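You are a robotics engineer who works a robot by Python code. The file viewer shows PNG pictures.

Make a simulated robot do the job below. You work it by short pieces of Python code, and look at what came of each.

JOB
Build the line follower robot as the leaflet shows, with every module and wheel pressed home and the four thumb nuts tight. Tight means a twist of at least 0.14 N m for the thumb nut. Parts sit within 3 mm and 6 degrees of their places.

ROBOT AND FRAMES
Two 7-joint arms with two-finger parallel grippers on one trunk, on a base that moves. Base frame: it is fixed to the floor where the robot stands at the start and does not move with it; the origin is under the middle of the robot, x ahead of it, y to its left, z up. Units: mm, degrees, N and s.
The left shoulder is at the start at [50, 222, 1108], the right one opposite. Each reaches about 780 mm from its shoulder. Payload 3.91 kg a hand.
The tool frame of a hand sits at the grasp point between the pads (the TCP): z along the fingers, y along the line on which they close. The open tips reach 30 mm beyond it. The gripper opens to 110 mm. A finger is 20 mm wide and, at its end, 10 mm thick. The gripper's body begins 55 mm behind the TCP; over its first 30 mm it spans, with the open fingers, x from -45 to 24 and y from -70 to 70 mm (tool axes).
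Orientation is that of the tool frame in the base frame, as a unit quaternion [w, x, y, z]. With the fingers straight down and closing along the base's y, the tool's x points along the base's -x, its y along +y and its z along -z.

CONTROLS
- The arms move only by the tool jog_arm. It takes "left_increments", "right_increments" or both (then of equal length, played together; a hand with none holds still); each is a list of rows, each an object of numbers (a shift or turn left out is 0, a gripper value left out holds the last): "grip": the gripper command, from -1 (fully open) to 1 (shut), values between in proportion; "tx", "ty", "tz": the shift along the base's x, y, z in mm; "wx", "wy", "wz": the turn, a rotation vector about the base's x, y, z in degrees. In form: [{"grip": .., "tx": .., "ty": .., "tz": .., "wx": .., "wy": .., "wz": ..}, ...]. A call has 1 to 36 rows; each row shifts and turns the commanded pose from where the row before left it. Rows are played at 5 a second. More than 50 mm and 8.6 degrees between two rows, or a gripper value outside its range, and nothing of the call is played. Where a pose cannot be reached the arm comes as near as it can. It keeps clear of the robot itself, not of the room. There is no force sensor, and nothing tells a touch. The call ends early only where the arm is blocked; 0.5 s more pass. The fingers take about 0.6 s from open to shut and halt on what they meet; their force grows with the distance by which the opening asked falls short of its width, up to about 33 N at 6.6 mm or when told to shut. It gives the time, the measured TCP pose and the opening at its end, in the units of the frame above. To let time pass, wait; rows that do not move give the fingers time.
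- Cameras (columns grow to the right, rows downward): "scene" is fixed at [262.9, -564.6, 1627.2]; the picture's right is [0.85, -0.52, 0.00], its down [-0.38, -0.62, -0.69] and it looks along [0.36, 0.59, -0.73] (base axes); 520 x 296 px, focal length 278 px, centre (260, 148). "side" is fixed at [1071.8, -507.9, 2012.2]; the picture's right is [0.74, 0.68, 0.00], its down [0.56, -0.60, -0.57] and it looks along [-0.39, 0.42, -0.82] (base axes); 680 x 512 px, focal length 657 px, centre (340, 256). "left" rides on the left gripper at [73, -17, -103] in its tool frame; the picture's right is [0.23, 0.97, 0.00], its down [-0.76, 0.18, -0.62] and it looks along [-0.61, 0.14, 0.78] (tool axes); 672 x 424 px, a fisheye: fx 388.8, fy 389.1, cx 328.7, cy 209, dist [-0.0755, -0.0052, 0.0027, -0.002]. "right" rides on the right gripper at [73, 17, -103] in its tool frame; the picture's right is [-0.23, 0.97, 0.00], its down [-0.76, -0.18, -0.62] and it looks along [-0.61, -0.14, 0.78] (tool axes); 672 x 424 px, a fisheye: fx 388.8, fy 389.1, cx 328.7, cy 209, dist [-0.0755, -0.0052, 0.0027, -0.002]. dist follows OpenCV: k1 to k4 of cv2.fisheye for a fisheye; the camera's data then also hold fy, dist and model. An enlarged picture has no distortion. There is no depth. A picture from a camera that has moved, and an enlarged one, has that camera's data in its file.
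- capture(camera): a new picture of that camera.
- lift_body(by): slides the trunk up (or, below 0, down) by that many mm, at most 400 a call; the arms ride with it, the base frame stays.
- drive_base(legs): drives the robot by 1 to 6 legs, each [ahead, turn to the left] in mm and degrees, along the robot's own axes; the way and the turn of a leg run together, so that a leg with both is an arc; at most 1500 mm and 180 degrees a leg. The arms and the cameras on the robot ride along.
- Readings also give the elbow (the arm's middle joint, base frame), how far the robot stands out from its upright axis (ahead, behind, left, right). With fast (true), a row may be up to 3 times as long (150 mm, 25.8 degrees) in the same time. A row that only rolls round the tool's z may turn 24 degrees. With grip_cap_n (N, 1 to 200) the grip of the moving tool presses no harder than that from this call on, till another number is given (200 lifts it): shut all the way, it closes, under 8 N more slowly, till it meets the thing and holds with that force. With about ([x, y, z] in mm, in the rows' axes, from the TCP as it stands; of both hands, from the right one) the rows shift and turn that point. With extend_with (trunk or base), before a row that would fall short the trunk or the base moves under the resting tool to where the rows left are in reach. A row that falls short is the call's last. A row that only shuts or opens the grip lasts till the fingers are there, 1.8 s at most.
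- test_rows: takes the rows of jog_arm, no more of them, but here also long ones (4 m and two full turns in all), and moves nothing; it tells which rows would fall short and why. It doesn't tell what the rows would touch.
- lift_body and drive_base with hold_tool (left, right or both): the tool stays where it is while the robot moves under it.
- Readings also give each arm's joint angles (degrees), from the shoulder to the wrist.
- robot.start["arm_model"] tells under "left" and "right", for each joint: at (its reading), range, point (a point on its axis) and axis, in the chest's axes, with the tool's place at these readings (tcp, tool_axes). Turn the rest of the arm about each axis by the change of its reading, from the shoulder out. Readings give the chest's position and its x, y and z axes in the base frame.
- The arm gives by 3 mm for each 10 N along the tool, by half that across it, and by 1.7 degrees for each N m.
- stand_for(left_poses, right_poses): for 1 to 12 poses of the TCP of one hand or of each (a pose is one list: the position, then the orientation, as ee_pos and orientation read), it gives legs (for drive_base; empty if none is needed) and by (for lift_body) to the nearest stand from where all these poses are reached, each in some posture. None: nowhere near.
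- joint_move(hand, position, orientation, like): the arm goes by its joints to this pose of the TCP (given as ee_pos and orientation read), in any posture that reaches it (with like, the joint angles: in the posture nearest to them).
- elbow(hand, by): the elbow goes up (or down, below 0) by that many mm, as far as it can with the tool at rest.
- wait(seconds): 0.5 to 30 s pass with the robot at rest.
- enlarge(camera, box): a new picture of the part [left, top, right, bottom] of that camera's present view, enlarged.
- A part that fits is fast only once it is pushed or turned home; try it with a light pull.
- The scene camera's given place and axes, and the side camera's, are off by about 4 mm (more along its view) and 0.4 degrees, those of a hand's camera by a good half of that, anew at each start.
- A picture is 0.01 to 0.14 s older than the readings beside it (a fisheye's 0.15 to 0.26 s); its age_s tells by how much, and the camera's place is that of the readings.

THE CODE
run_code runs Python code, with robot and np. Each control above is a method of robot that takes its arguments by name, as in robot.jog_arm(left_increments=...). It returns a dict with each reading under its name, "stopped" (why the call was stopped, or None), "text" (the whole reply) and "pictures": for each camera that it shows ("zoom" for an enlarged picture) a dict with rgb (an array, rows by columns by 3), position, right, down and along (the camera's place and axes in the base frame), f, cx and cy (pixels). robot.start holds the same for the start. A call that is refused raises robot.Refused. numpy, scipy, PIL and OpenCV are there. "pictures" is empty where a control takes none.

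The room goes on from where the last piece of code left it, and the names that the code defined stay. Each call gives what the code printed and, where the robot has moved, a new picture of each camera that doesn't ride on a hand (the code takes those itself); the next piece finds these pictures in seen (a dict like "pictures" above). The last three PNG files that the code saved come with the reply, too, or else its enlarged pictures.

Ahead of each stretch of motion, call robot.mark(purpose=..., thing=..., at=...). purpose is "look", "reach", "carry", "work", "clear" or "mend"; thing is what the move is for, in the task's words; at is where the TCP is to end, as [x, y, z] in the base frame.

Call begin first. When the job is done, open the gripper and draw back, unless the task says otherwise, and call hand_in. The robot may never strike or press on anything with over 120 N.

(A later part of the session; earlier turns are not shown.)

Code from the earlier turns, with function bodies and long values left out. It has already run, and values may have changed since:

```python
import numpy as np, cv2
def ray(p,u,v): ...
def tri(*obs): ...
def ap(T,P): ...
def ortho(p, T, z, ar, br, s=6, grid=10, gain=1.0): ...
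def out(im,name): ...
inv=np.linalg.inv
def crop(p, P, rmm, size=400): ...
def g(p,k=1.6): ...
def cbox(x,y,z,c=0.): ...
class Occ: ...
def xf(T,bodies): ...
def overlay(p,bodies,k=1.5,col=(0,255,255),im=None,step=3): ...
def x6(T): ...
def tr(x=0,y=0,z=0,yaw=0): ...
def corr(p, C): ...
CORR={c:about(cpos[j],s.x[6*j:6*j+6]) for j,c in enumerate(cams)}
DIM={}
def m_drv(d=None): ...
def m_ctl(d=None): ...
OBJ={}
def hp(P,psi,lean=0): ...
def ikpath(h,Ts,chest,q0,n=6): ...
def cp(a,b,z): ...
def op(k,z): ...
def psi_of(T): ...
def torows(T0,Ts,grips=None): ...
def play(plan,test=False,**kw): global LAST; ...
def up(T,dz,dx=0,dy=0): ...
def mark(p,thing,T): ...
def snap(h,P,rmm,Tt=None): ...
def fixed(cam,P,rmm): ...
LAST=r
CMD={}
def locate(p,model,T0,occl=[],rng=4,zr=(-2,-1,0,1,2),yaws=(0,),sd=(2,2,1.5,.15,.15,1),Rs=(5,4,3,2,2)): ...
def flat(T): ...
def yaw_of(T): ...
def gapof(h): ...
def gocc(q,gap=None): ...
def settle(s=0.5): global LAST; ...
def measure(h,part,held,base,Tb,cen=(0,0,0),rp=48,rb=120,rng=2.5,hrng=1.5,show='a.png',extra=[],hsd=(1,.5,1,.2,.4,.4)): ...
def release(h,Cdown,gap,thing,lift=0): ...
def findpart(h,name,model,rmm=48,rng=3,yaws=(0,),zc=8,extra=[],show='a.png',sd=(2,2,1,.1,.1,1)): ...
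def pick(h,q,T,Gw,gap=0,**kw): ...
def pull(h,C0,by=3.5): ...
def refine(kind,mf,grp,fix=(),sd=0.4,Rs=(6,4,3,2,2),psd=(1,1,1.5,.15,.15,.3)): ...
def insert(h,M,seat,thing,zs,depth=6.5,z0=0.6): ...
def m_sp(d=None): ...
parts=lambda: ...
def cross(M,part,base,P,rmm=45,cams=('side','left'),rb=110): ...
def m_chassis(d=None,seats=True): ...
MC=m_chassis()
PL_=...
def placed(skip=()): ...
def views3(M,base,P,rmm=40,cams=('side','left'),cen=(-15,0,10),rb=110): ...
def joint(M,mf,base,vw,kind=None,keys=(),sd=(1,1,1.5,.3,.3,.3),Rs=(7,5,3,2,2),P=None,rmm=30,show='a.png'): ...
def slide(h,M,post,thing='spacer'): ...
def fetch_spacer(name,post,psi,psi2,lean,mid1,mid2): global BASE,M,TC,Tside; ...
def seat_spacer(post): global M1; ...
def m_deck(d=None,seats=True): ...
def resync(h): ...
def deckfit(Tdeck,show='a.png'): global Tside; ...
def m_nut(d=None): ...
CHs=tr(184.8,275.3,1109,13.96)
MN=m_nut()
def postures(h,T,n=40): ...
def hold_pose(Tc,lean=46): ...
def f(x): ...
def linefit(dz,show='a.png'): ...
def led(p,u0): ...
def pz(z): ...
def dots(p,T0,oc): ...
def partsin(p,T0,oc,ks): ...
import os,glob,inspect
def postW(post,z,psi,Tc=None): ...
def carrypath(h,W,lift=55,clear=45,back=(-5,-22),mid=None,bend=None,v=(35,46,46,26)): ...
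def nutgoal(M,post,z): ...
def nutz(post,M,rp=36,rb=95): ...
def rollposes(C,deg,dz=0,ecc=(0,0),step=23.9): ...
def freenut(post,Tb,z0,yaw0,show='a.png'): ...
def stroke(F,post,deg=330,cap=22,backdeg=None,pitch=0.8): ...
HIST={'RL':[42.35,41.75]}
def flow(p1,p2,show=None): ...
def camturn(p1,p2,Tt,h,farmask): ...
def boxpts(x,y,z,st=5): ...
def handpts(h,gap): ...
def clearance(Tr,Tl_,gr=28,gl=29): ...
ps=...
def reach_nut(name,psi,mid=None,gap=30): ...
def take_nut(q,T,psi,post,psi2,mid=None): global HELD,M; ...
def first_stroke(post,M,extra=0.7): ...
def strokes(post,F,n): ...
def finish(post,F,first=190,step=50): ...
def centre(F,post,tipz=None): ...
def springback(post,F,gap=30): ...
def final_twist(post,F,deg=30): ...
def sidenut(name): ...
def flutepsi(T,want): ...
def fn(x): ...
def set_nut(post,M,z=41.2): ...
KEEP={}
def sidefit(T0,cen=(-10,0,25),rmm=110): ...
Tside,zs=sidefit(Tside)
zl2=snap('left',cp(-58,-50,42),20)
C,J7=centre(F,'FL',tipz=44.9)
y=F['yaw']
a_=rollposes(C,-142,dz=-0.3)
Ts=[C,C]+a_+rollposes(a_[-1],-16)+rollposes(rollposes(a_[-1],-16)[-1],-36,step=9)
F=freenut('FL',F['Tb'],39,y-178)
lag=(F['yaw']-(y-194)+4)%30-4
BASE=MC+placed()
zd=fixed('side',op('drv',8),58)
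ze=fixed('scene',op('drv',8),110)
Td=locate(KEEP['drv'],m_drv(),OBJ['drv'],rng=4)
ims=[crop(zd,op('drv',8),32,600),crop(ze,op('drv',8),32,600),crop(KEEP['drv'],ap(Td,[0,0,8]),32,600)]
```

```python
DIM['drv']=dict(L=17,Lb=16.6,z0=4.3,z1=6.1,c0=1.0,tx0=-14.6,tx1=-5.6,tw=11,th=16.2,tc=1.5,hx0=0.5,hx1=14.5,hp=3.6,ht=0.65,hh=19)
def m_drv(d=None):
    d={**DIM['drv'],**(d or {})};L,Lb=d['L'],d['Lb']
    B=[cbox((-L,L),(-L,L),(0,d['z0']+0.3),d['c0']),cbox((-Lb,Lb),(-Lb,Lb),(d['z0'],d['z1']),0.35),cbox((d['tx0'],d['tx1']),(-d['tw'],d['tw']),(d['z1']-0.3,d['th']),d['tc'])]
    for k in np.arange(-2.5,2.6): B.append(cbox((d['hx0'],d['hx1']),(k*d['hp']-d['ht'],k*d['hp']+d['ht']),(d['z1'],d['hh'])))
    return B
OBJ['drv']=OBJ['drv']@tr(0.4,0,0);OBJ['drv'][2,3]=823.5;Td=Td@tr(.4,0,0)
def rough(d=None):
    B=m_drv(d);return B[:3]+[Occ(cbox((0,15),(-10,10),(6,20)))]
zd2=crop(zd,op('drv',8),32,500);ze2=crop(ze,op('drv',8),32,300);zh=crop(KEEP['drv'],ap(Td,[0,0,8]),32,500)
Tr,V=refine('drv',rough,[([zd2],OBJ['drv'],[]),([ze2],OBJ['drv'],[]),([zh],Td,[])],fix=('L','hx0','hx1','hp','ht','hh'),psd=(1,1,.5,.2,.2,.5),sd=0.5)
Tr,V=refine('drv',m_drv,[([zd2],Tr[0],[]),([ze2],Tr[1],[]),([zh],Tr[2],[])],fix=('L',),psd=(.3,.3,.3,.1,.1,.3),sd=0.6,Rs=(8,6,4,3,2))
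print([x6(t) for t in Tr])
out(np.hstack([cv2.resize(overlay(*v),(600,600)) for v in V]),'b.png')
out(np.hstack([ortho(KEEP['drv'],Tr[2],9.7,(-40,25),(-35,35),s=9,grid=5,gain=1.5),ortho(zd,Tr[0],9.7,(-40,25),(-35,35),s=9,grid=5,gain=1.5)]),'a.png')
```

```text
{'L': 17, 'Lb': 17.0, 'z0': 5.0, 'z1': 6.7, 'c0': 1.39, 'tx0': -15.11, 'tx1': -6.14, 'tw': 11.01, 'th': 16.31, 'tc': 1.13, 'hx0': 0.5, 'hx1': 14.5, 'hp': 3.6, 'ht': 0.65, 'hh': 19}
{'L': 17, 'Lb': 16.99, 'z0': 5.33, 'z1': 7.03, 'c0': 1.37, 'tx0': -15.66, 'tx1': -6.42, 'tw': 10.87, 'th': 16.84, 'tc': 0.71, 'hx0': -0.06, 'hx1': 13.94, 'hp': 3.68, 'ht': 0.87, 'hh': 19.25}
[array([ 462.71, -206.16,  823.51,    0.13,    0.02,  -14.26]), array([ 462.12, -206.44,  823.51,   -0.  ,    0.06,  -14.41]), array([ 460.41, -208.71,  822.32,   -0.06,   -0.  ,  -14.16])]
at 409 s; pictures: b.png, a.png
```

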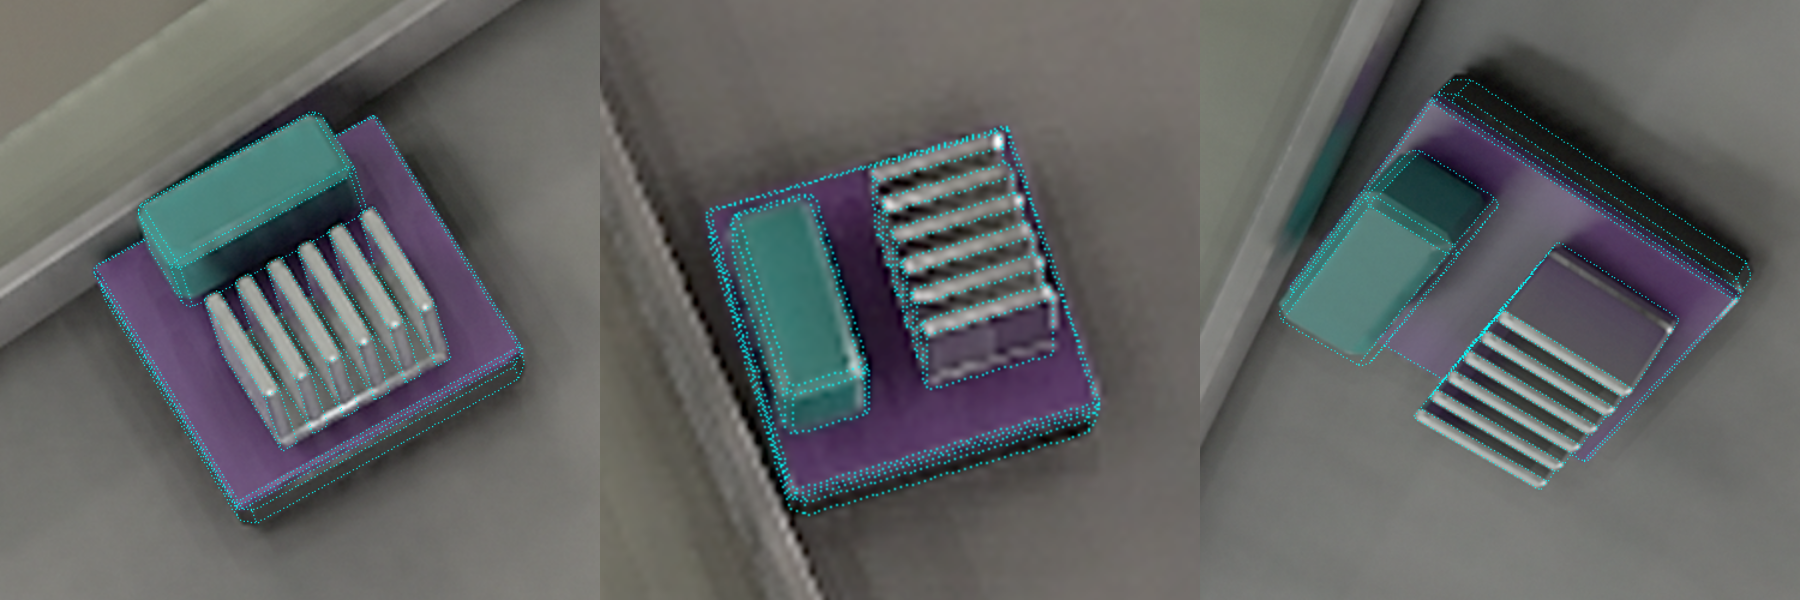

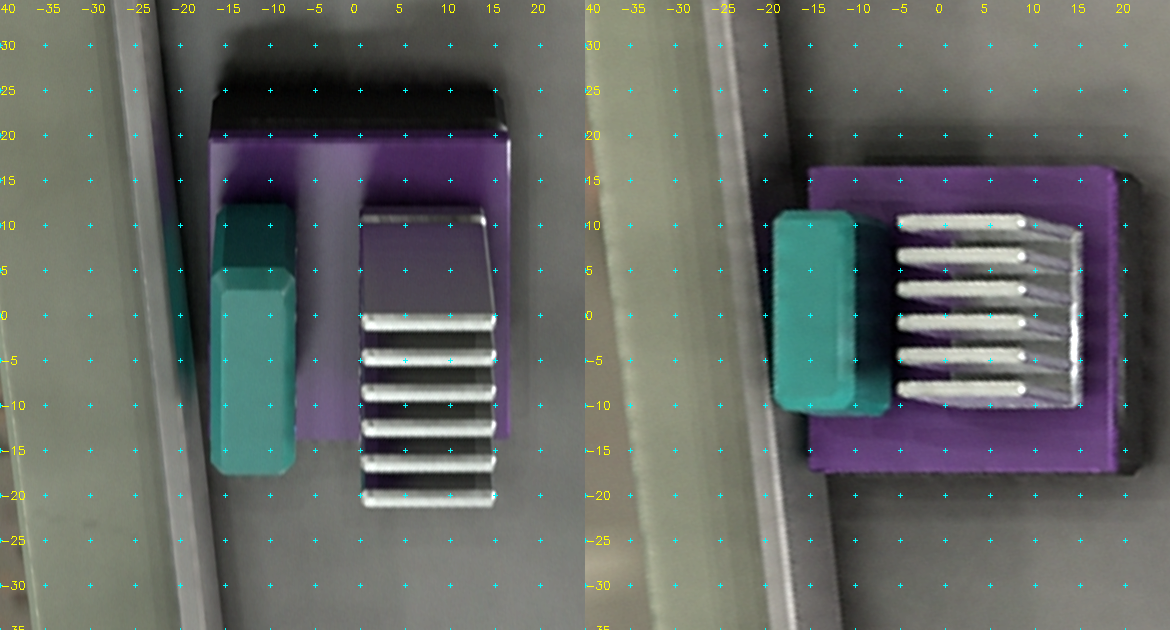

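```python
MDR=m_drv();OBJ['drv']=flat(Tr[0])
CMD['right']=Rz4=None or CMD['right']
def gr(T,dx,dy,tip,dpsi=0):
    H=hp(ap(T,[dx,dy,tip+31.3]),yaw_of(T)+dpsi);H[:3,3]+=H[:3,1]*0.25;return H
G=gr(up(OBJ['drv'],0,-1.5,-1.2),-4.5,0,8)
Ts=carrypath('right',up(G,26),lift=32,clear=52,back=(12,16),mid=(590,60),v=(25,46,46,28));print(len(Ts));play({'right':(Ts,None)},test=True)
for q_,e in ikpath('right',[CMD['right']]+Ts+[G],CHs,LAST['right_joint angles'],n=1)[::2]: print(np.round(q_),round(e,2))
print(np.round(q_),[int(clearance(t,CMD['left'])) for t in Ts[:6]])
```

```text
21
21 rows: every row is in reach
[ 83.  19. -81.  95. -96.  98.  27.] 0.0
[ 86.  19. -79.  95. -93. 100.  23.] 0.0
[ 85.  29. -78. 104. -92. 101.   9.] 0.01
[ 84.  46. -75. 116. -89. 101.  -9.] 0.03
[ 82.  66. -73. 123. -87. 100. -34.] 0.04
[ 80.  82. -72. 126. -86.  98. -61.] 0.03
[ 79. 101. -72. 128. -84.  94. -91.] 0.0
[  79.  118.  -77.  126.  -84.   90. -122.] 0.0
[  81.  128.  -81.  123.  -84.   89. -149.] 0.01
[  81.  131.  -87.  121.  -87.   84. -160.] 0.0
[  81.  130.  -93.  120.  -90.   79. -162.] 0.0
[  81.  130.  -93.  120.  -90.   79. -162.] [32, 43, 45, 50, 68, 104]
at 409 s; pictures: scene, side
```

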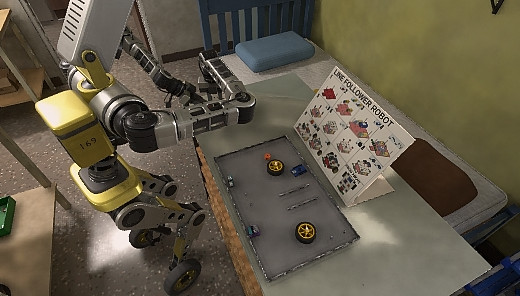

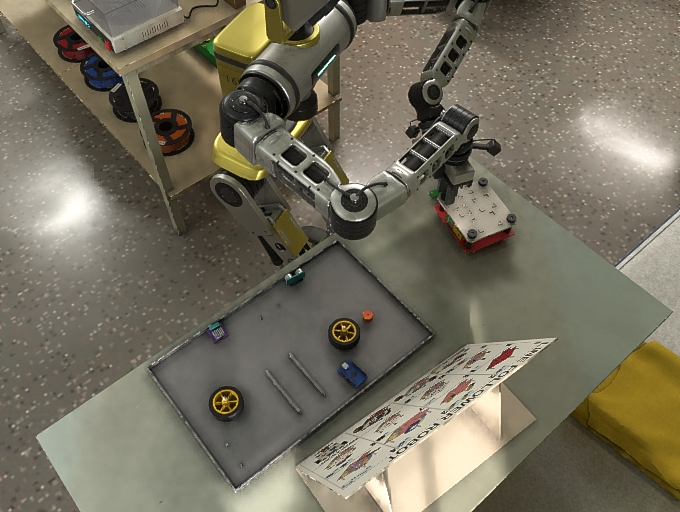

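```python
mark('reach','purple driver',G);play({'right':(Ts,{5:32})})
q,T=findpart('right','drv',MDR,rmm=40,rng=4,zc=8)
```

```text
t=413.6 right cmd [ 456.91 -206.01  888.81] psi -14.3 off [ 0.8  1.3 -1.1] [ 0.1 -0.1  0.6] gap 31.3 J [  82  131  -93  121  -90   79 -163]
  fit [(1099, 1392, 0.51)] sd [0.07 0.03 0.16 0.08 0.09 0.08]
drv [ 461.86 -206.45  822.85   -0.03    0.02  -14.35] was [ 462.71 -206.16  823.51    0.      0.    -14.26]
at 414 s; pictures: scene, side, a.png
```

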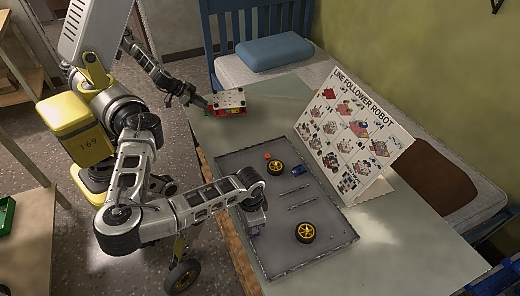

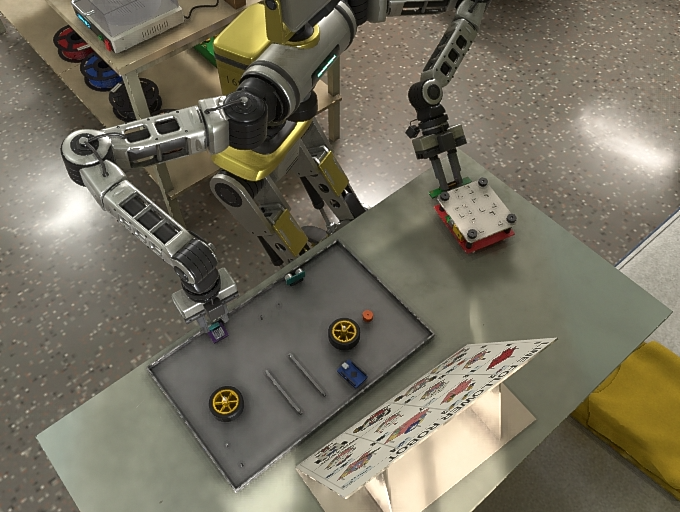

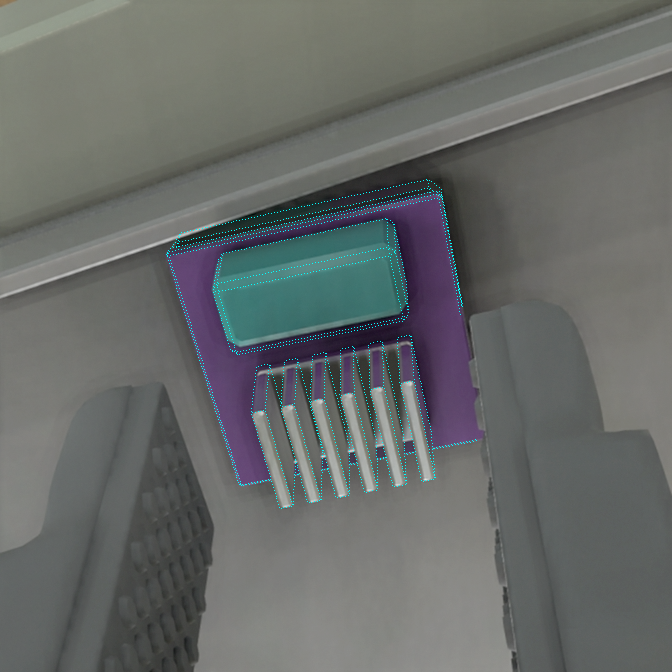

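```python
wallo=[]
Tr,V=refine('drv',m_drv,[([zd2],Tr[0],[]),([ze2],Tr[1],[]),([zh],Tr[2],[]),([q],T,gocc(q))],fix=('L',),psd=(.3,.3,.3,.1,.1,.3),sd=0.5,Rs=(6,4,3,2,2));T=Tr[3];MDR=m_drv();print(x6(T));out(overlay(*V[3]),'b.png')
Tside,zs=sidefit(Tside);TC=up(flat(Tside),-0.8,-0.6,-0.2)
Dk=PL_['deck'][0];dd=DIM['deck']
SEATS=dict(drv=Dk@tr(dd['da'],dd['db'],0),ctl=Dk@tr(dd['ca'],0,0),buz=Dk@tr(dd['za'],dd['zb'],0),us=Dk@tr(dd['ua'],0,0))
def carry_to(h,name,held,thing,hover=11,clear=30,lift=60,mid=None,bend=None,back=(-4,-18),seat=None):
    W=TC@(SEATS[name] if seat is None else seat)@tr(0,0,hover)@inv(held);Ts=carrypath(h,W,lift=lift,clear=clear,back=back,mid=mid,bend=bend)
    zb=[(t@held)[2,3]-TC[2,3] for t in Ts if np.linalg.norm((t@held)[:2,3]-TC[:2,3])<140];print('heights over the chassis',np.round(zb));assert min(zb)>38.6+hover-0.5
    r=robot.test_rows(**{h+'_increments':torows(CMD[h],Ts)});print(r['text']);assert 'every row' in r['text']
    mark('carry',thing,W);play({h:(Ts,None)});settle()
Gw=gr(flat(T),-4.5,0,8.2);HELD=pick('right',q,T,Gw);assert 18<gapof('right')<23
carry_to('right','drv',HELD,'purple driver',mid=(600,80))
M=measure('right',MDR,HELD,BASE,TC,cen=(0,10,40),rp=42,rb=100,hrng=1.5);print('in seat',x6(inv(M['Tb']@SEATS['drv'])@M['Tp']))
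```

```text
{'L': 17, 'Lb': 16.99, 'z0': 5.76, 'z1': 7.48, 'c0': 1.32, 'tx0': -15.87, 'tx1': -6.64, 'tw': 10.94, 'th': 16.85, 'tc': 0.98, 'hx0': -0.03, 'hx1': 13.92, 'hp': 3.67, 'ht': 0.85, 'hh': 19.61}
[ 461.79 -206.43  822.66   -0.07    0.05  -14.28]
  fit [(1815, 1938, 0.24)] sd [0.13 0.13 0.19 0.08 0.06 0.05]
side [681.62 375.26 840.64   0.05  -0.48 -22.55]
 t=415.4 right cmd [ 456.85 -207.42  862.71] psi -14.7 off [-0.1  2.2  0.1] [ 0.2 -0.   0.3] gap 20.9 J [  81  130  -98  120  -92   74 -162]
heights over the chassis [86. 85. 84. 82. 80. 73. 57. 50.]
every row is in reach
 t=420.5 right cmd [677.84 402.34 928.94] psi -22.6 off [-1.1  1.8 -0.2] [0.  0.  0.7] gap 20.9 J [ 86   6 -82  66 -96  95 -84]
  fit [(867, 948, 0.41)] sd [0.1  0.05 0.19 0.15 0.18 0.1 ]
  fit [(1175, 1275, 0.38), (651, 702, 0.17)] sd [0.05 0.05 0.06 0.07 0.05 0.02]
base [680.32 374.58 840.56   0.1    0.18 -22.43] part in tool [-5.53 -0.32 39.01  0.03  0.33  0.28] 
part in base [-8.49 25.23 49.04 -0.1   0.19  0.2 ]
in seat [ 0.41  1.51 10.44 -0.1   0.19  0.2 ]
at 421 s; pictures: scene, side, b.png, a.png
```

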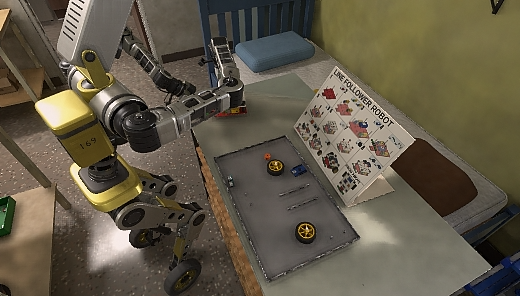

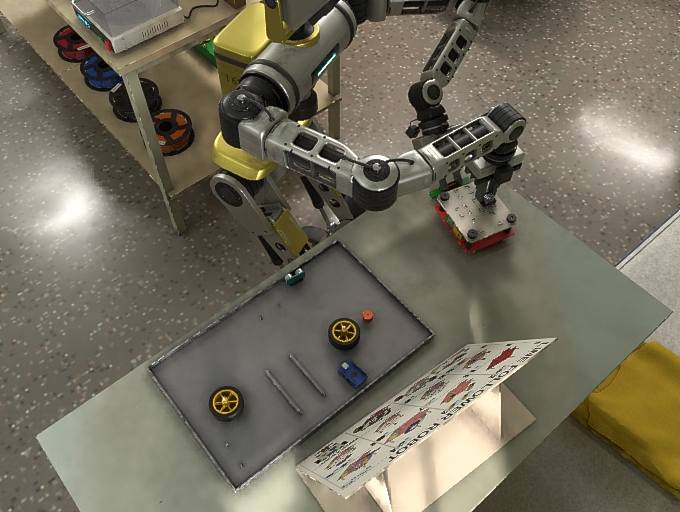

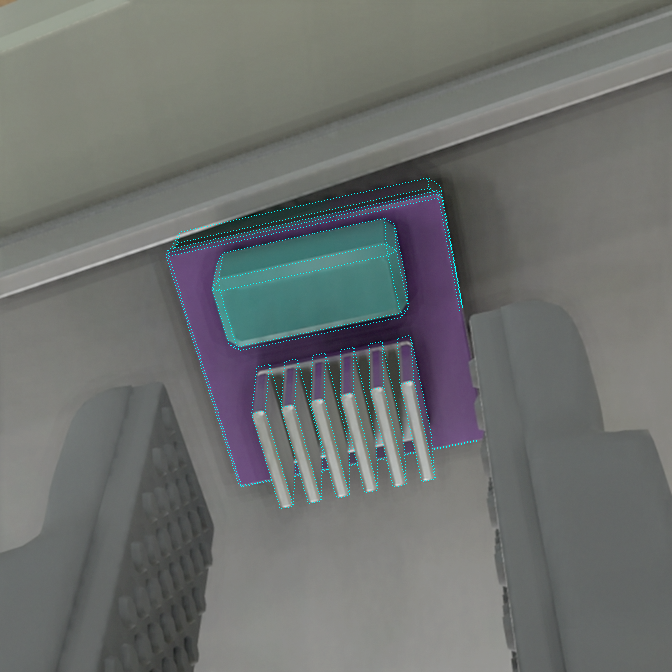

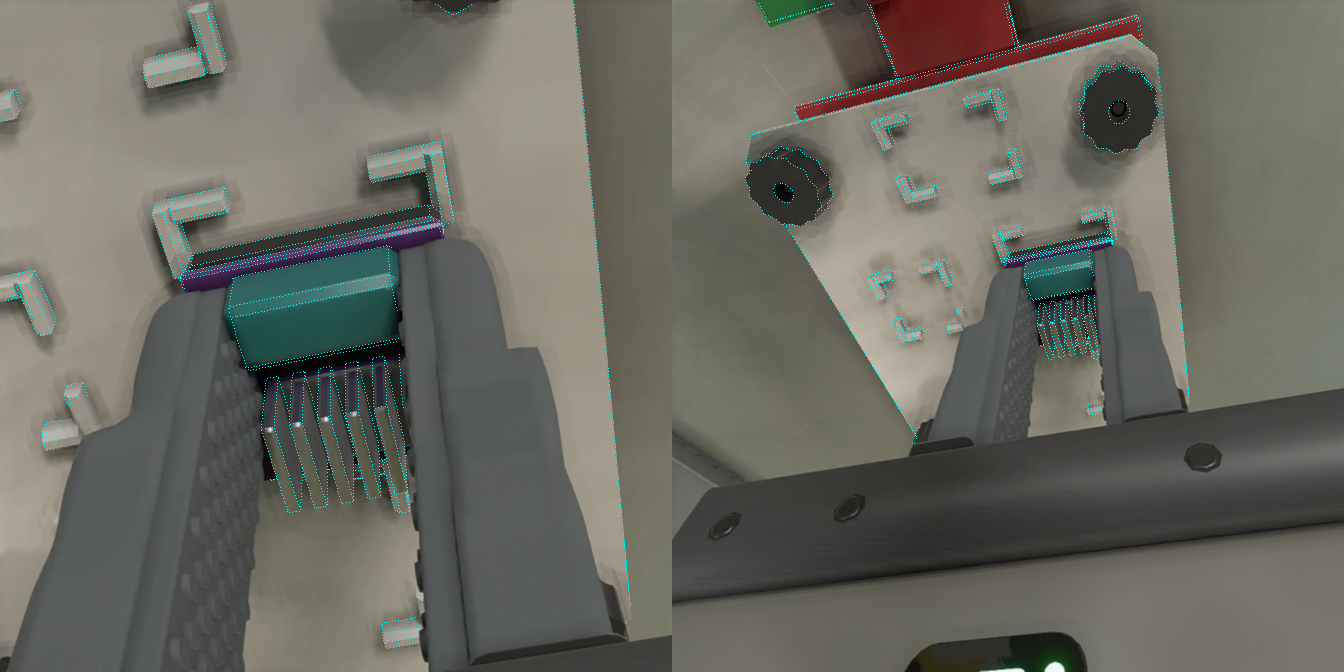

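```python
M['part']=MDR;vw=views3(M,BASE,[-9,24,52],cams=('side',));joint(M,lambda d:MDR,BASE,vw,sd=(1,1,1.5,.3,.3,.3),P=[-9,24,52],rmm=32,show='b.png')
E=x6(inv(M['Tb']@SEATS['drv'])@M['Tp']);print(E);assert np.abs(E[:2]).max()<2.5 and 8<E[2]<13
C0=insert('right',M,SEATS['drv'],'purple driver',zs=(8,6,4,2),depth=7,z0=0)
M1=measure('right',MDR,M['held'],BASE,M['Tb'],cen=(0,10,40),rp=42,rb=100,hrng=1.0);print('in seat',x6(inv(M1['Tb']@SEATS['drv'])@M1['Tp']))
print('overtravel',(inv(M1['Tb'])@M1['Tt'])[2,3]-((inv(M['Tb'])@M['Tt'])[2,3]+CMD['right'][2,3]-M['cmd'][2,3]))
```

```text
fit [(1450, 1586, 0.39), (846, 873, 0.5)] sd [0.04 0.03 0.03 0.13 0.13 0.07]
change [ 0.01  0.02 -0.07  0.11  0.08  0.04] part in base [-8.48 25.24 48.97  0.01  0.28  0.23] in tool [-5.54 -0.3  39.08]
[ 0.42  1.52 10.37  0.01  0.28  0.23]
 t=422.5 right cmd [676.85 401.13 911.57] psi -22.8 off [0.2 0.8 6.3] [-0.1  0.   0.3] gap 20.9 J [ 85   6 -83  67 -97  94 -84]
  fit [(863, 950, 0.4)] sd [0.11 0.05 0.2  0.15 0.19 0.1 ]
  fit [(1151, 1258, 0.38), (591, 645, 0.2)] sd [0.05 0.04 0.06 0.07 0.06 0.02]
base [680.89 374.62 840.13   0.15   0.18 -22.37] part in tool [-5.43 -0.25 38.74 -0.01  0.48  0.28] 
part in base [-8.98 23.72 38.83 -0.1   0.2  -0.36]
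in seat [-0.08 -0.    0.23 -0.1   0.2  -0.36]
overtravel 6.8769629277938975
at 423 s; pictures: scene, side, b.png, a.png
```

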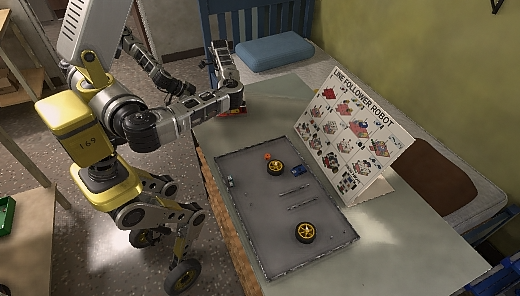

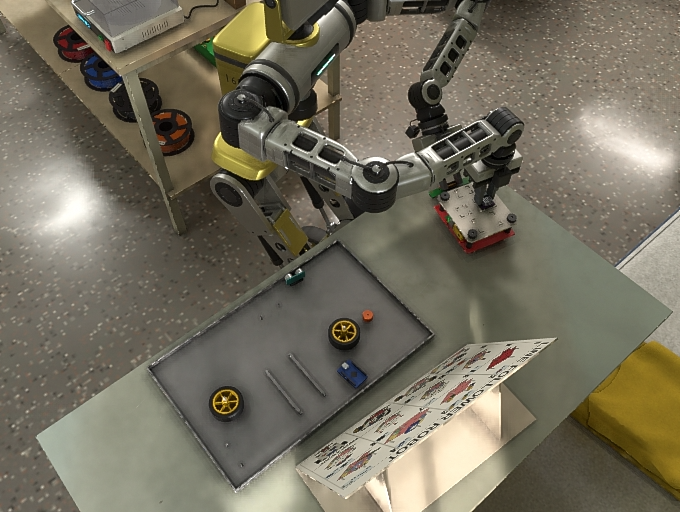

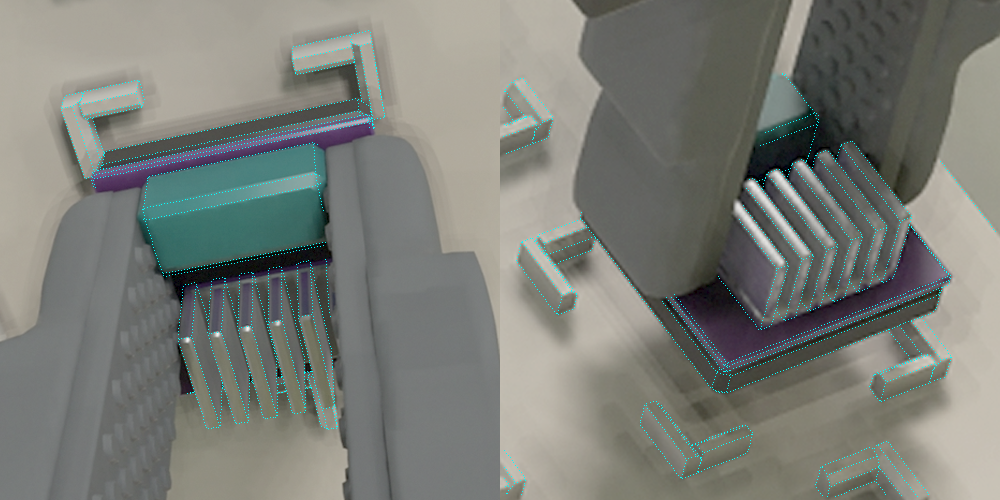

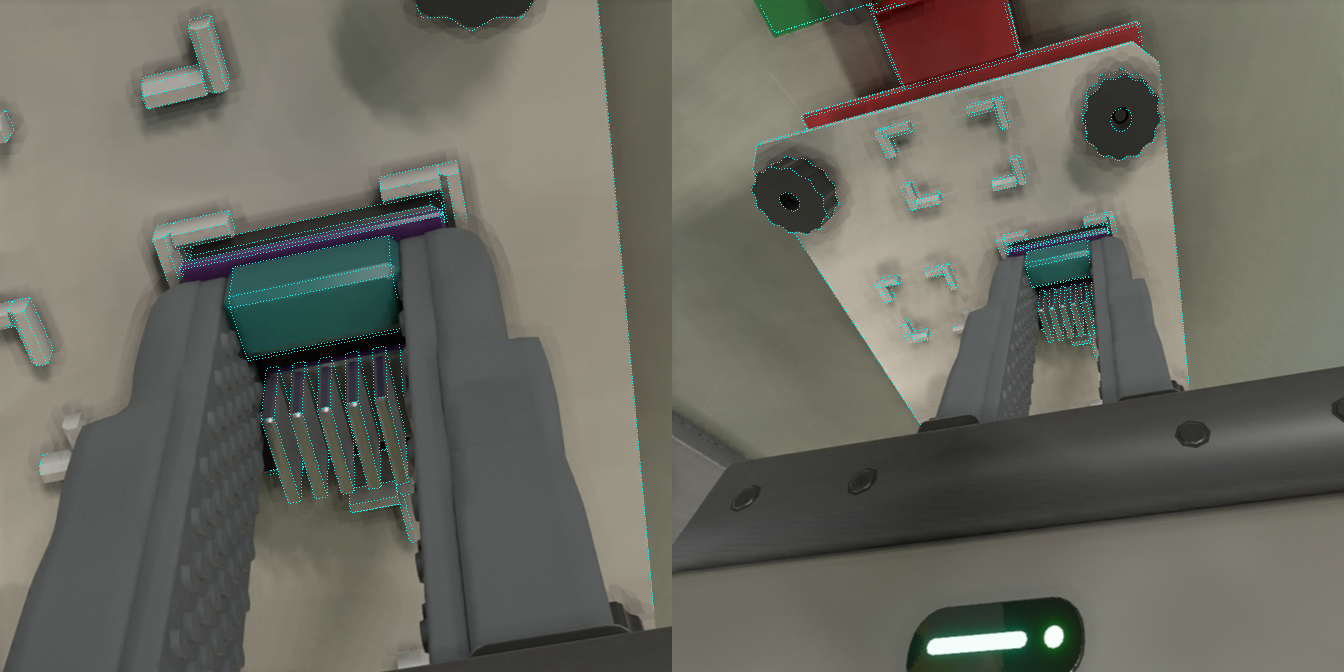

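```python
def pullcheck(h,name,model,C0,M1,by=3.2,cen=(0,10,40),rp=42):
    za=snap(h,M1['Tp'][:3,3],rp,M1['Tt']);pull(h,C0,by)
    M2=measure(h,model,M1['held'],BASE,up(M1['Tb'],1),cen=cen,rp=rp,rb=100,hrng=0.5,show=None)
    e1=x6(inv(M1['Tb']@SEATS[name])@M1['Tp']);e2=x6(inv(M2['Tb']@SEATS[name])@M2['Tp']);print('pressed',e1,'\npulled ',e2)
    Ts_,zs=sidefit(up(Tside,0.5));zb=snap(h,M1['Tp'][:3,3],rp,M1['Tt']);out(np.hstack([g(za,1.4),g(zb,1.4)]),'a.png')
    print('tool rose',round(M2['Tt'][2,3]-M1['Tt'][2,3],1),'seat rose in the side view',np.round(ap(Ts_@SEATS[name],[0,0,0])-ap(Tside@SEATS[name],[0,0,0]),2));return M2,e2
M2,e2=pullcheck('right','drv',MDR,C0,M1)
```

```text
t=423.9 right cmd [676.85 401.13 921.77] psi -22.8 off [ 0.5  0.6 -2.8] [0.1 0.1 0.4] gap 20.9 J [ 86   6 -83  67 -96  94 -84]
  fit [(856, 949, 0.39)] sd [0.11 0.05 0.2  0.15 0.19 0.1 ]
  fit [(1160, 1256, 0.41), (599, 656, 0.19)] sd [0.05 0.04 0.06 0.07 0.06 0.02]
base [681.42 374.83 841.29   0.38   0.28 -22.4 ] part in tool [-5.45 -0.27 38.78  0.07  0.51  0.31] 
part in base [-8.98 23.69 38.8  -0.26  0.35 -0.39]
pressed [-0.08 -0.    0.23 -0.1   0.2  -0.36] 
pulled  [-0.08 -0.03  0.2  -0.26  0.35 -0.39]
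  fit [(1688, 1800, 0.26)] sd [0.13 0.13 0.19 0.09 0.06 0.05]
side [682.37 375.78 841.19   0.32  -0.37 -22.45]
tool rose 1.3 seat rose in the side view [0.74 0.33 0.67]
at 424 s; pictures: scene, side, a.png
```

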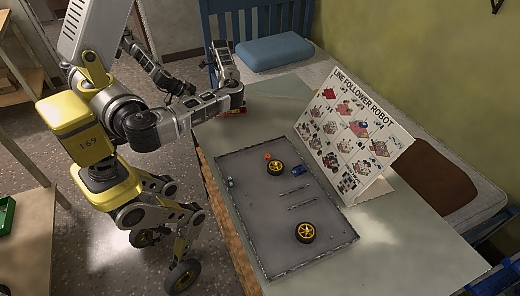

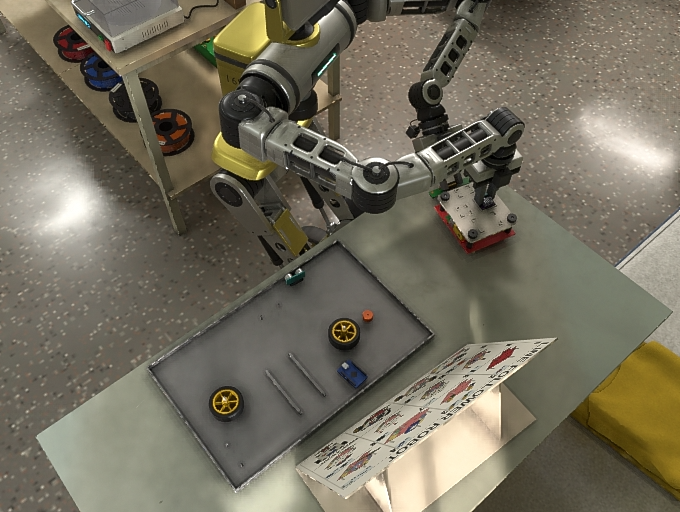

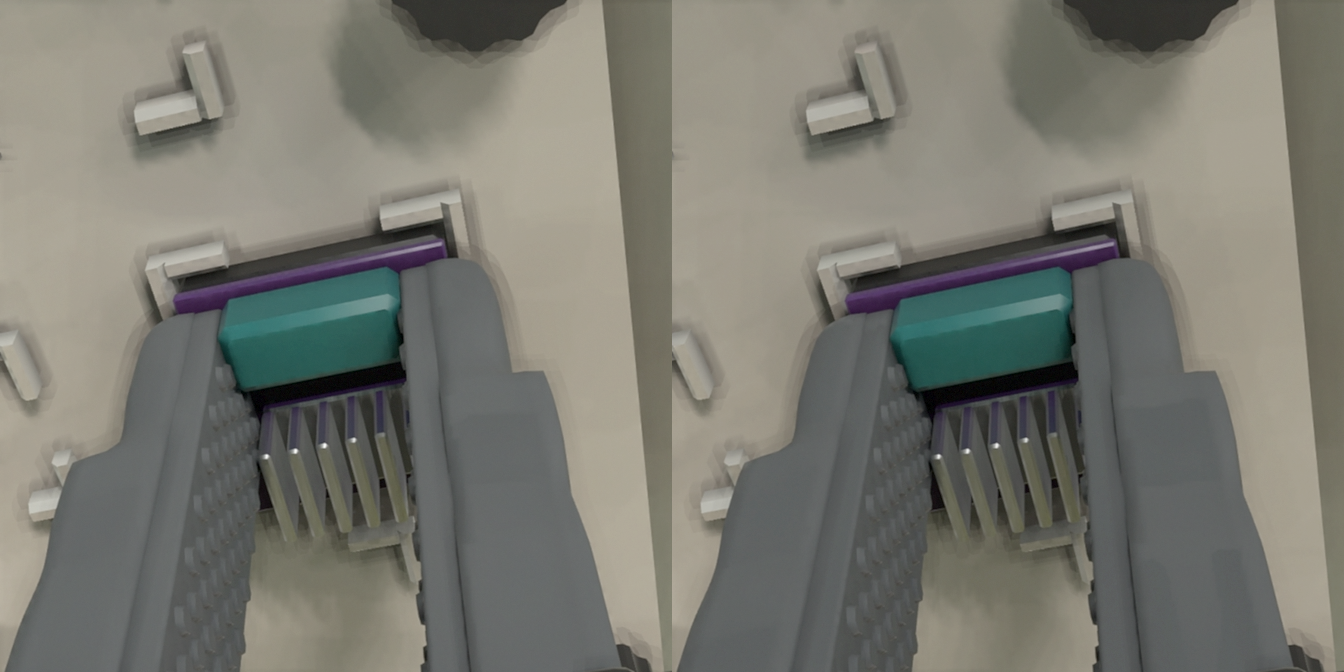

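```python
PL_['drv']=[SEATS['drv']@tr(-0.08,0,0.1,-0.3),MDR];BASE=MC+placed();C0drv=C0
zc=fixed('side',op('ctl',8),58);zce=fixed('scene',op('ctl',8),120);print(DIM['ctl'],list(KEEP))
Tk=locate(KEEP['ctl'],m_ctl(),OBJ['ctl'],rng=4)
ims=[crop(zc,op('ctl',8),38,600),crop(zce,op('ctl',8),38,600),crop(KEEP['ctl'],ap(Tk,[0,0,8]),38,600)]
out(np.hstack([g(i,1.8) for i in ims]),'a.png')
out(np.hstack([overlay(i,xf(T_,m_ctl()),k=1.8) for i,T_ in zip(ims,(OBJ['ctl'],OBJ['ctl'],Tk))]),'b.png')
```

```text
{'L': 25.96, 'w': 17.59, 'z0': 5.53, 'z1': 6.01, 'hx': 15.01, 'hl': 19.64, 'hy': -2.88, 'hh': 12.68, 'uy0': 14.25, 'uy1': 25.97, 'uw': 5.28, 'uh': 12.44} ['drv', 'ctl', 'w1']
  fit [(386, 710, 0.69)] sd [0.07 0.66 0.5  0.13 0.14 0.15]
at 424 s; pictures: a.png, b.png
```

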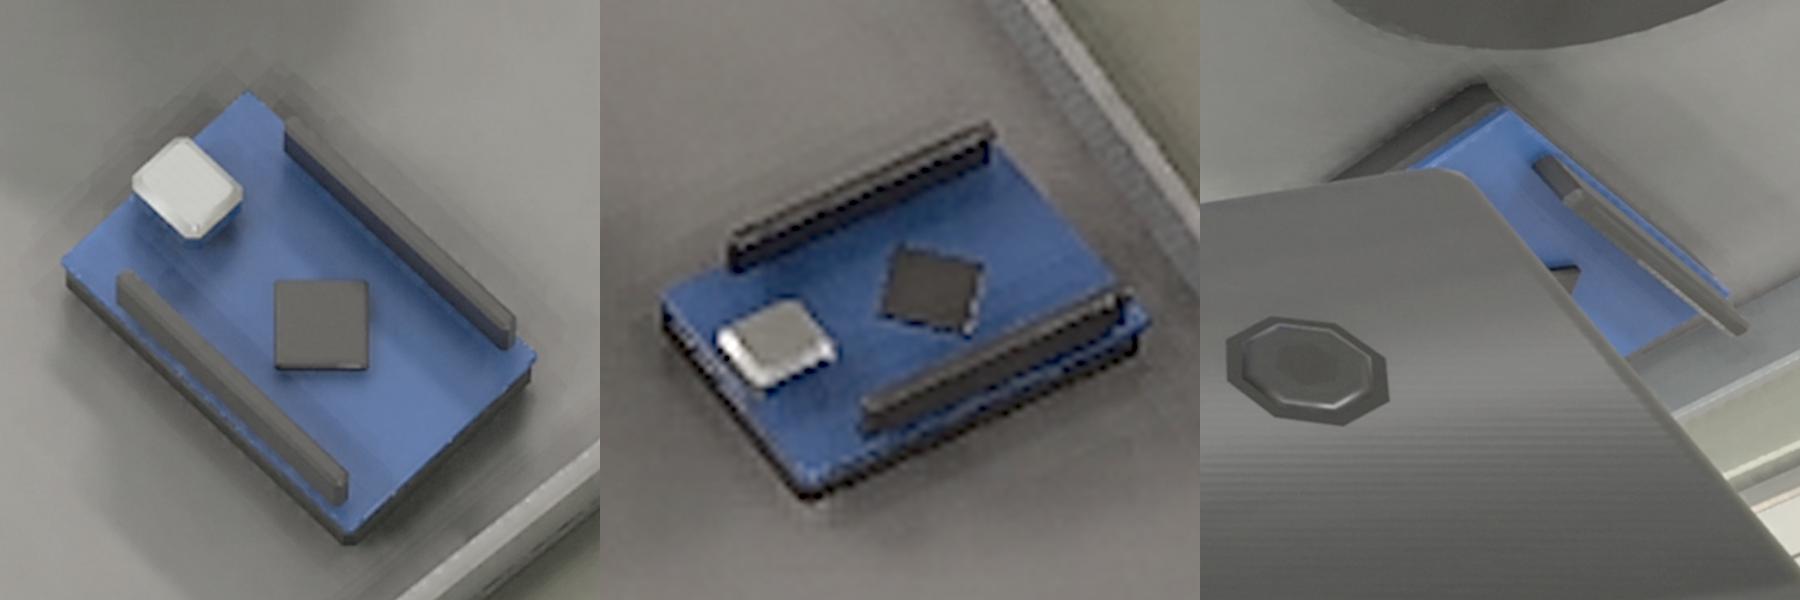

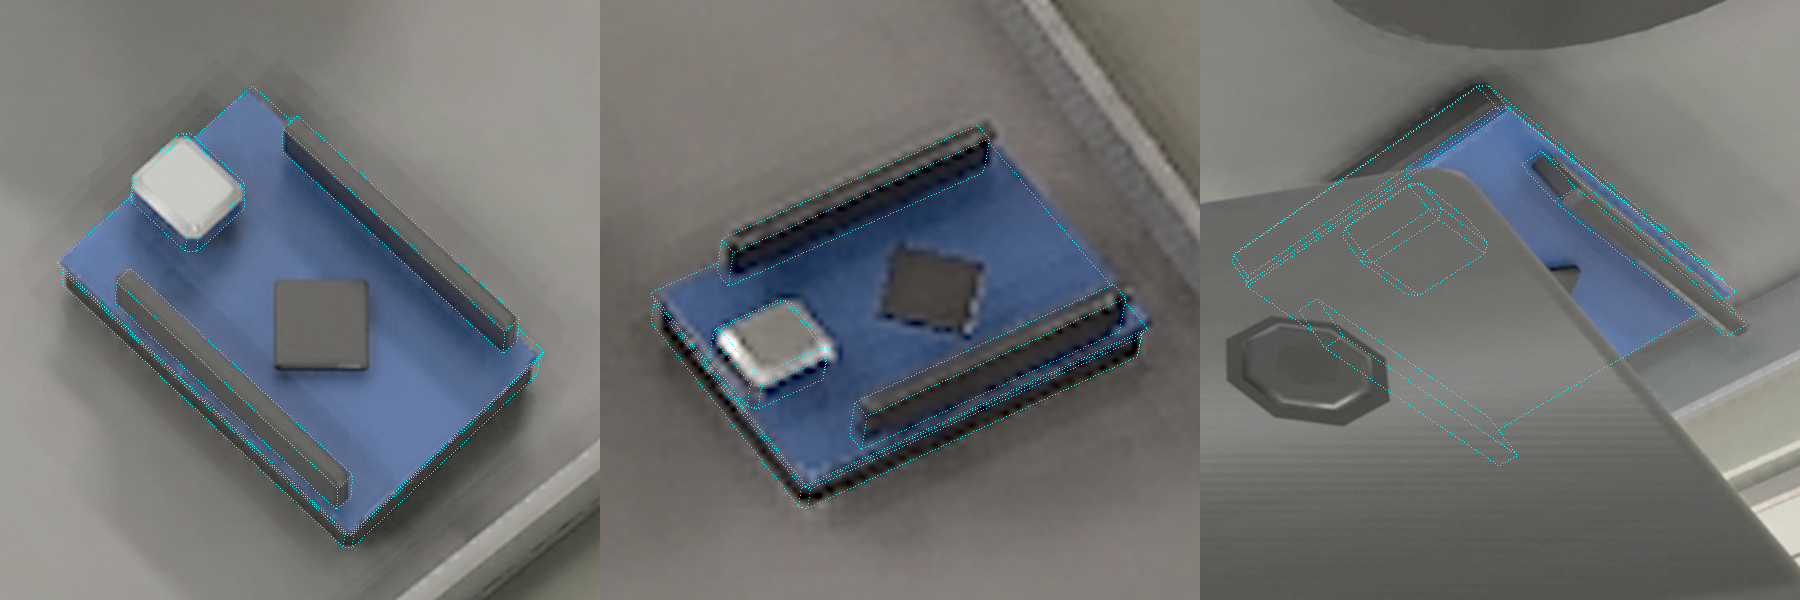

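```python
DIM['ctl']=dict(L=26,w=17,z0=5.8,z1=7.5,c0=1.3,hx=15,ht=1.25,hl=19.8,hy=-2.9,hh=13.5,hc=0.5,uy0=14.3,uy1=26,uw=5.2,uh=13,uc=1,cy=-4,cs=6,chh=8.6)
def m_ctl(d=None):
    d={**DIM['ctl'],**(d or {})};w,L=d['w'],d['L']
    B=[cbox((-w,w),(-L,L),(0,d['z0']+0.3),d['c0']),cbox((-w,w),(-L,L),(d['z0'],d['z1']),0.35),cbox((-d['uw'],d['uw']),(d['uy0'],d['uy1']),(d['z1']-.3,d['uh']),d['uc'])]
    B+=[cbox((s*d['hx']-d['ht'],s*d['hx']+d['ht']),(d['hy']-d['hl'],d['hy']+d['hl']),(d['z1']-.3,d['hh']),d['hc']) for s in(1,-1)]
    return B+[ap(tr(0,d['cy'],0,45),cbox((-d['cs'],d['cs']),(-d['cs'],d['cs']),(d['z1'],d['chh'])))]
OBJ['ctl'][2,3]=823.4;zc2=crop(zc,op('ctl',8),38,500);zce2=crop(zce,op('ctl',8),38,300)
Trc,V=refine('ctl',m_ctl,[([zc2],OBJ['ctl'],[]),([zce2],OBJ['ctl'],[])],fix=('L','w','z0','z1','c0'),psd=(1,1,.1,.1,.1,.5),sd=0.6,Rs=(8,6,4,3,2));print([x6(t) for t in Trc]);MCT=m_ctl();OBJ['ctl']=flat(Trc[0])
out(np.hstack([cv2.resize(overlay(*v,k=1.8),(600,600)) for v in V]),'b.png')
ps=corr(robot.capture(camera='side')['pictures']['side'],CORR['side']);pe=corr(robot.capture(camera='scene')['pictures']['scene'],CORR['scene'])
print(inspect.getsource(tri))
for us_,ue in [((468,344),(326,62)),((556,338),(333,63)),((296,468),(353,205)),((346,497),(413,140))]:
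    pass
for nm,us_,ue in [('bottom right',(296,467),(353,205)),('top right',(346,497),(414,140)),('top left',(556,338),(333,63)),('bottom left',(467,345),(294,125))]:
    A=[ray(ps,*us_),ray(pe,*ue)];O=[ps['position'],pe['position']];Mx=sum(np.eye(3)-np.outer(a,a) for a in A);P=np.linalg.solve(Mx,sum((np.eye(3)-np.outer(a,a))@o for a,o in zip(A,O)));print(nm,np.round(P),[round(float(np.linalg.norm(np.cross(P-o,a))),1) for a,o in zip(A,O)])
```

```text
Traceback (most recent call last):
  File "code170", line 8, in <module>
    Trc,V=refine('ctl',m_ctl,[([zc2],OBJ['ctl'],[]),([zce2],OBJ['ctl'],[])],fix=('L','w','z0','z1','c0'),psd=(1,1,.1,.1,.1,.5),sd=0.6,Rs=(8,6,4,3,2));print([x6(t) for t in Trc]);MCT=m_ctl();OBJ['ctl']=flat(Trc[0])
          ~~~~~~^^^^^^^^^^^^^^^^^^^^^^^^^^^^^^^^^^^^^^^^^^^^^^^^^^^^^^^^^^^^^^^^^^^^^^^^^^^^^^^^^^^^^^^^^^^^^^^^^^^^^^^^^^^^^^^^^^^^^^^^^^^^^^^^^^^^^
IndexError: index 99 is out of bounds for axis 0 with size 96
at 424 s; pictures: none, as the robot has not moved
```

```python
Trc,V=refine('ctl',m_ctl,[([zc2],OBJ['ctl'],[]),([zce2],OBJ['ctl'],[])],fix=('L','w','z0','z1','c0','hc','uc'),psd=(1,1,.1,.1,.1,.5),sd=0.6,Rs=(8,6,4,3,2));print([x6(t) for t in Trc]);MCT=m_ctl();OBJ['ctl']=flat(Trc[0])
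out(np.hstack([cv2.resize(overlay(*v,k=1.8),(600,600)) for v in V]),'b.png')
ps=corr(robot.capture(camera='side')['pictures']['side'],CORR['side']);pe=corr(robot.capture(camera='scene')['pictures']['scene'],CORR['scene'])
for nm,us_,ue in [('bottom right',(296,467),(353,205)),('top right',(346,497),(414,140)),('top left',(556,338),(333,63)),('bottom left',(467,345),(294,125))]:
    A=[ray(ps,*us_),ray(pe,*ue)];O=[ps['position'],pe['position']];Mx=sum(np.eye(3)-np.outer(a,a) for a in A);P=np.linalg.solve(Mx,sum((np.eye(3)-np.outer(a,a))@o for a,o in zip(A,O)));print(nm,np.round(P),[round(float(np.linalg.norm(np.cross(P-o,a))),1) for a,o in zip(A,O)])
```

```text
{'L': 26, 'w': 17, 'z0': 5.8, 'z1': 7.5, 'c0': 1.3, 'hx': 15.03, 'ht': 1.28, 'hl': 19.84, 'hy': -2.9, 'hh': 14.7, 'hc': 0.5, 'uy0': 14.1, 'uy1': 25.97, 'uw': 5.0, 'uh': 13.09, 'uc': 1, 'cy': -4.0, 'cs': 6.01, 'chh': 8.59}
[array([725.54, -88.14, 823.41,  -0.03,   0.02,  87.1 ]), array([726.18, -88.1 , 823.41,   0.02,  -0.01,  86.96])]
bottom right [ 778. -301.  848.] [5.3, 5.3]
top right [ 915. -322. 1085.] [0.2, 0.2]
top left [ 995.   91. 1091.] [7.6, 7.6]
bottom left [855. 113. 837.] [2.6, 2.6]
at 424 s; pictures: b.png
```

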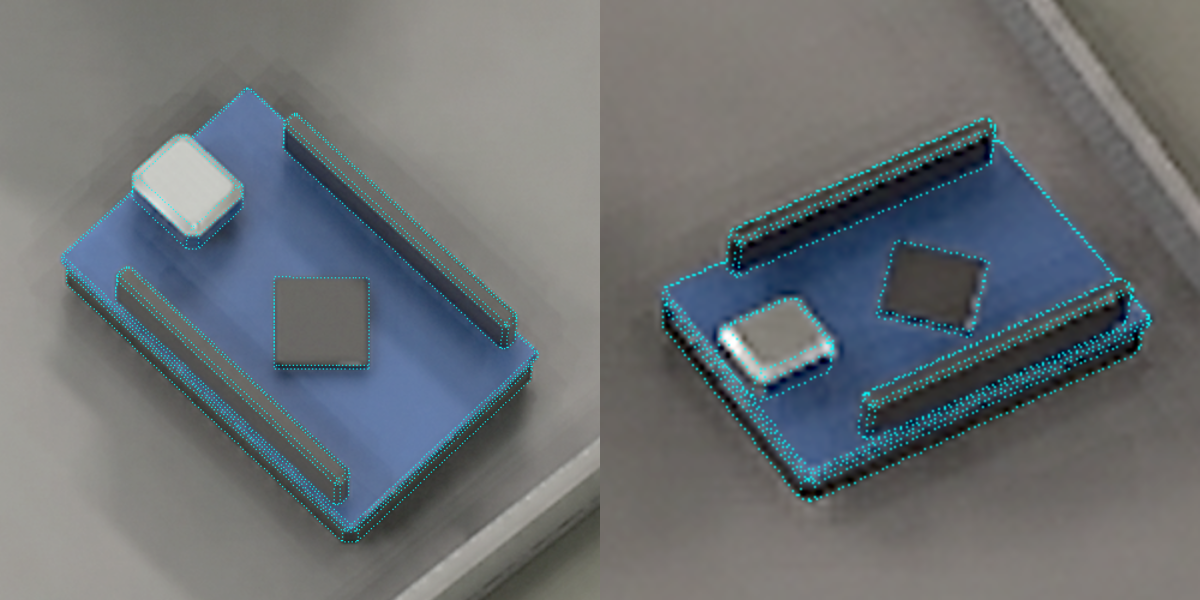

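```python
def leave_for(h,Cdown,gap1,thing1,G,gap2,thing2,lift=40,hover=26,clear=50,back=(0,14),mid=None,bend=None):
    release(h,Cdown,gap1,thing1)
    Ts=carrypath(h,up(G,hover),lift=lift,clear=clear,back=back,mid=mid,bend=bend,v=(28,46,46,28))
    r=robot.test_rows(**{h+'_increments':torows(CMD[h],Ts+[G])});print(r['text']);assert 'every row' in r['text']
    mark('reach',thing2,G);play({h:(Ts,{4:gap2})})
G=gr(up(OBJ['ctl'],-0.3,-1.2,-0.8),0,0,5.2,dpsi=-90);print(psi_of(G))
leave_for('right',up(C0drv,0.3),30,'purple driver',G,44,'blue controller',lift=42)
q,T=findpart('right','ctl',MCT,rmm=45,rng=4,zc=8)
```

```text
-2.9012244836036416
 t=425.3 right cmd [676.85 401.13 918.87] psi -22.8 off [ 0.5  0.2 -0.2] [ 0.2 -0.   0.3] gap 29.7 J [ 86   6 -83  67 -97  94 -84]
every row is in reach
 t=429.5 right cmd [724.35 -88.69 885.61] psi -2.9 off [ 1.5  1.3 -0. ] [0.  0.  0.4] gap 43.8 J [  75   74  -78   82  -94   88 -156]
  fit [(1353, 1521, 0.43)] sd [0.02 0.05 0.12 0.08 0.09 0.05]
ctl [725.19 -88.84 823.44  -0.01   0.    86.96] was [725.54 -88.14 823.41   0.     0.    87.1 ]
at 430 s; pictures: scene, side, a.png
```

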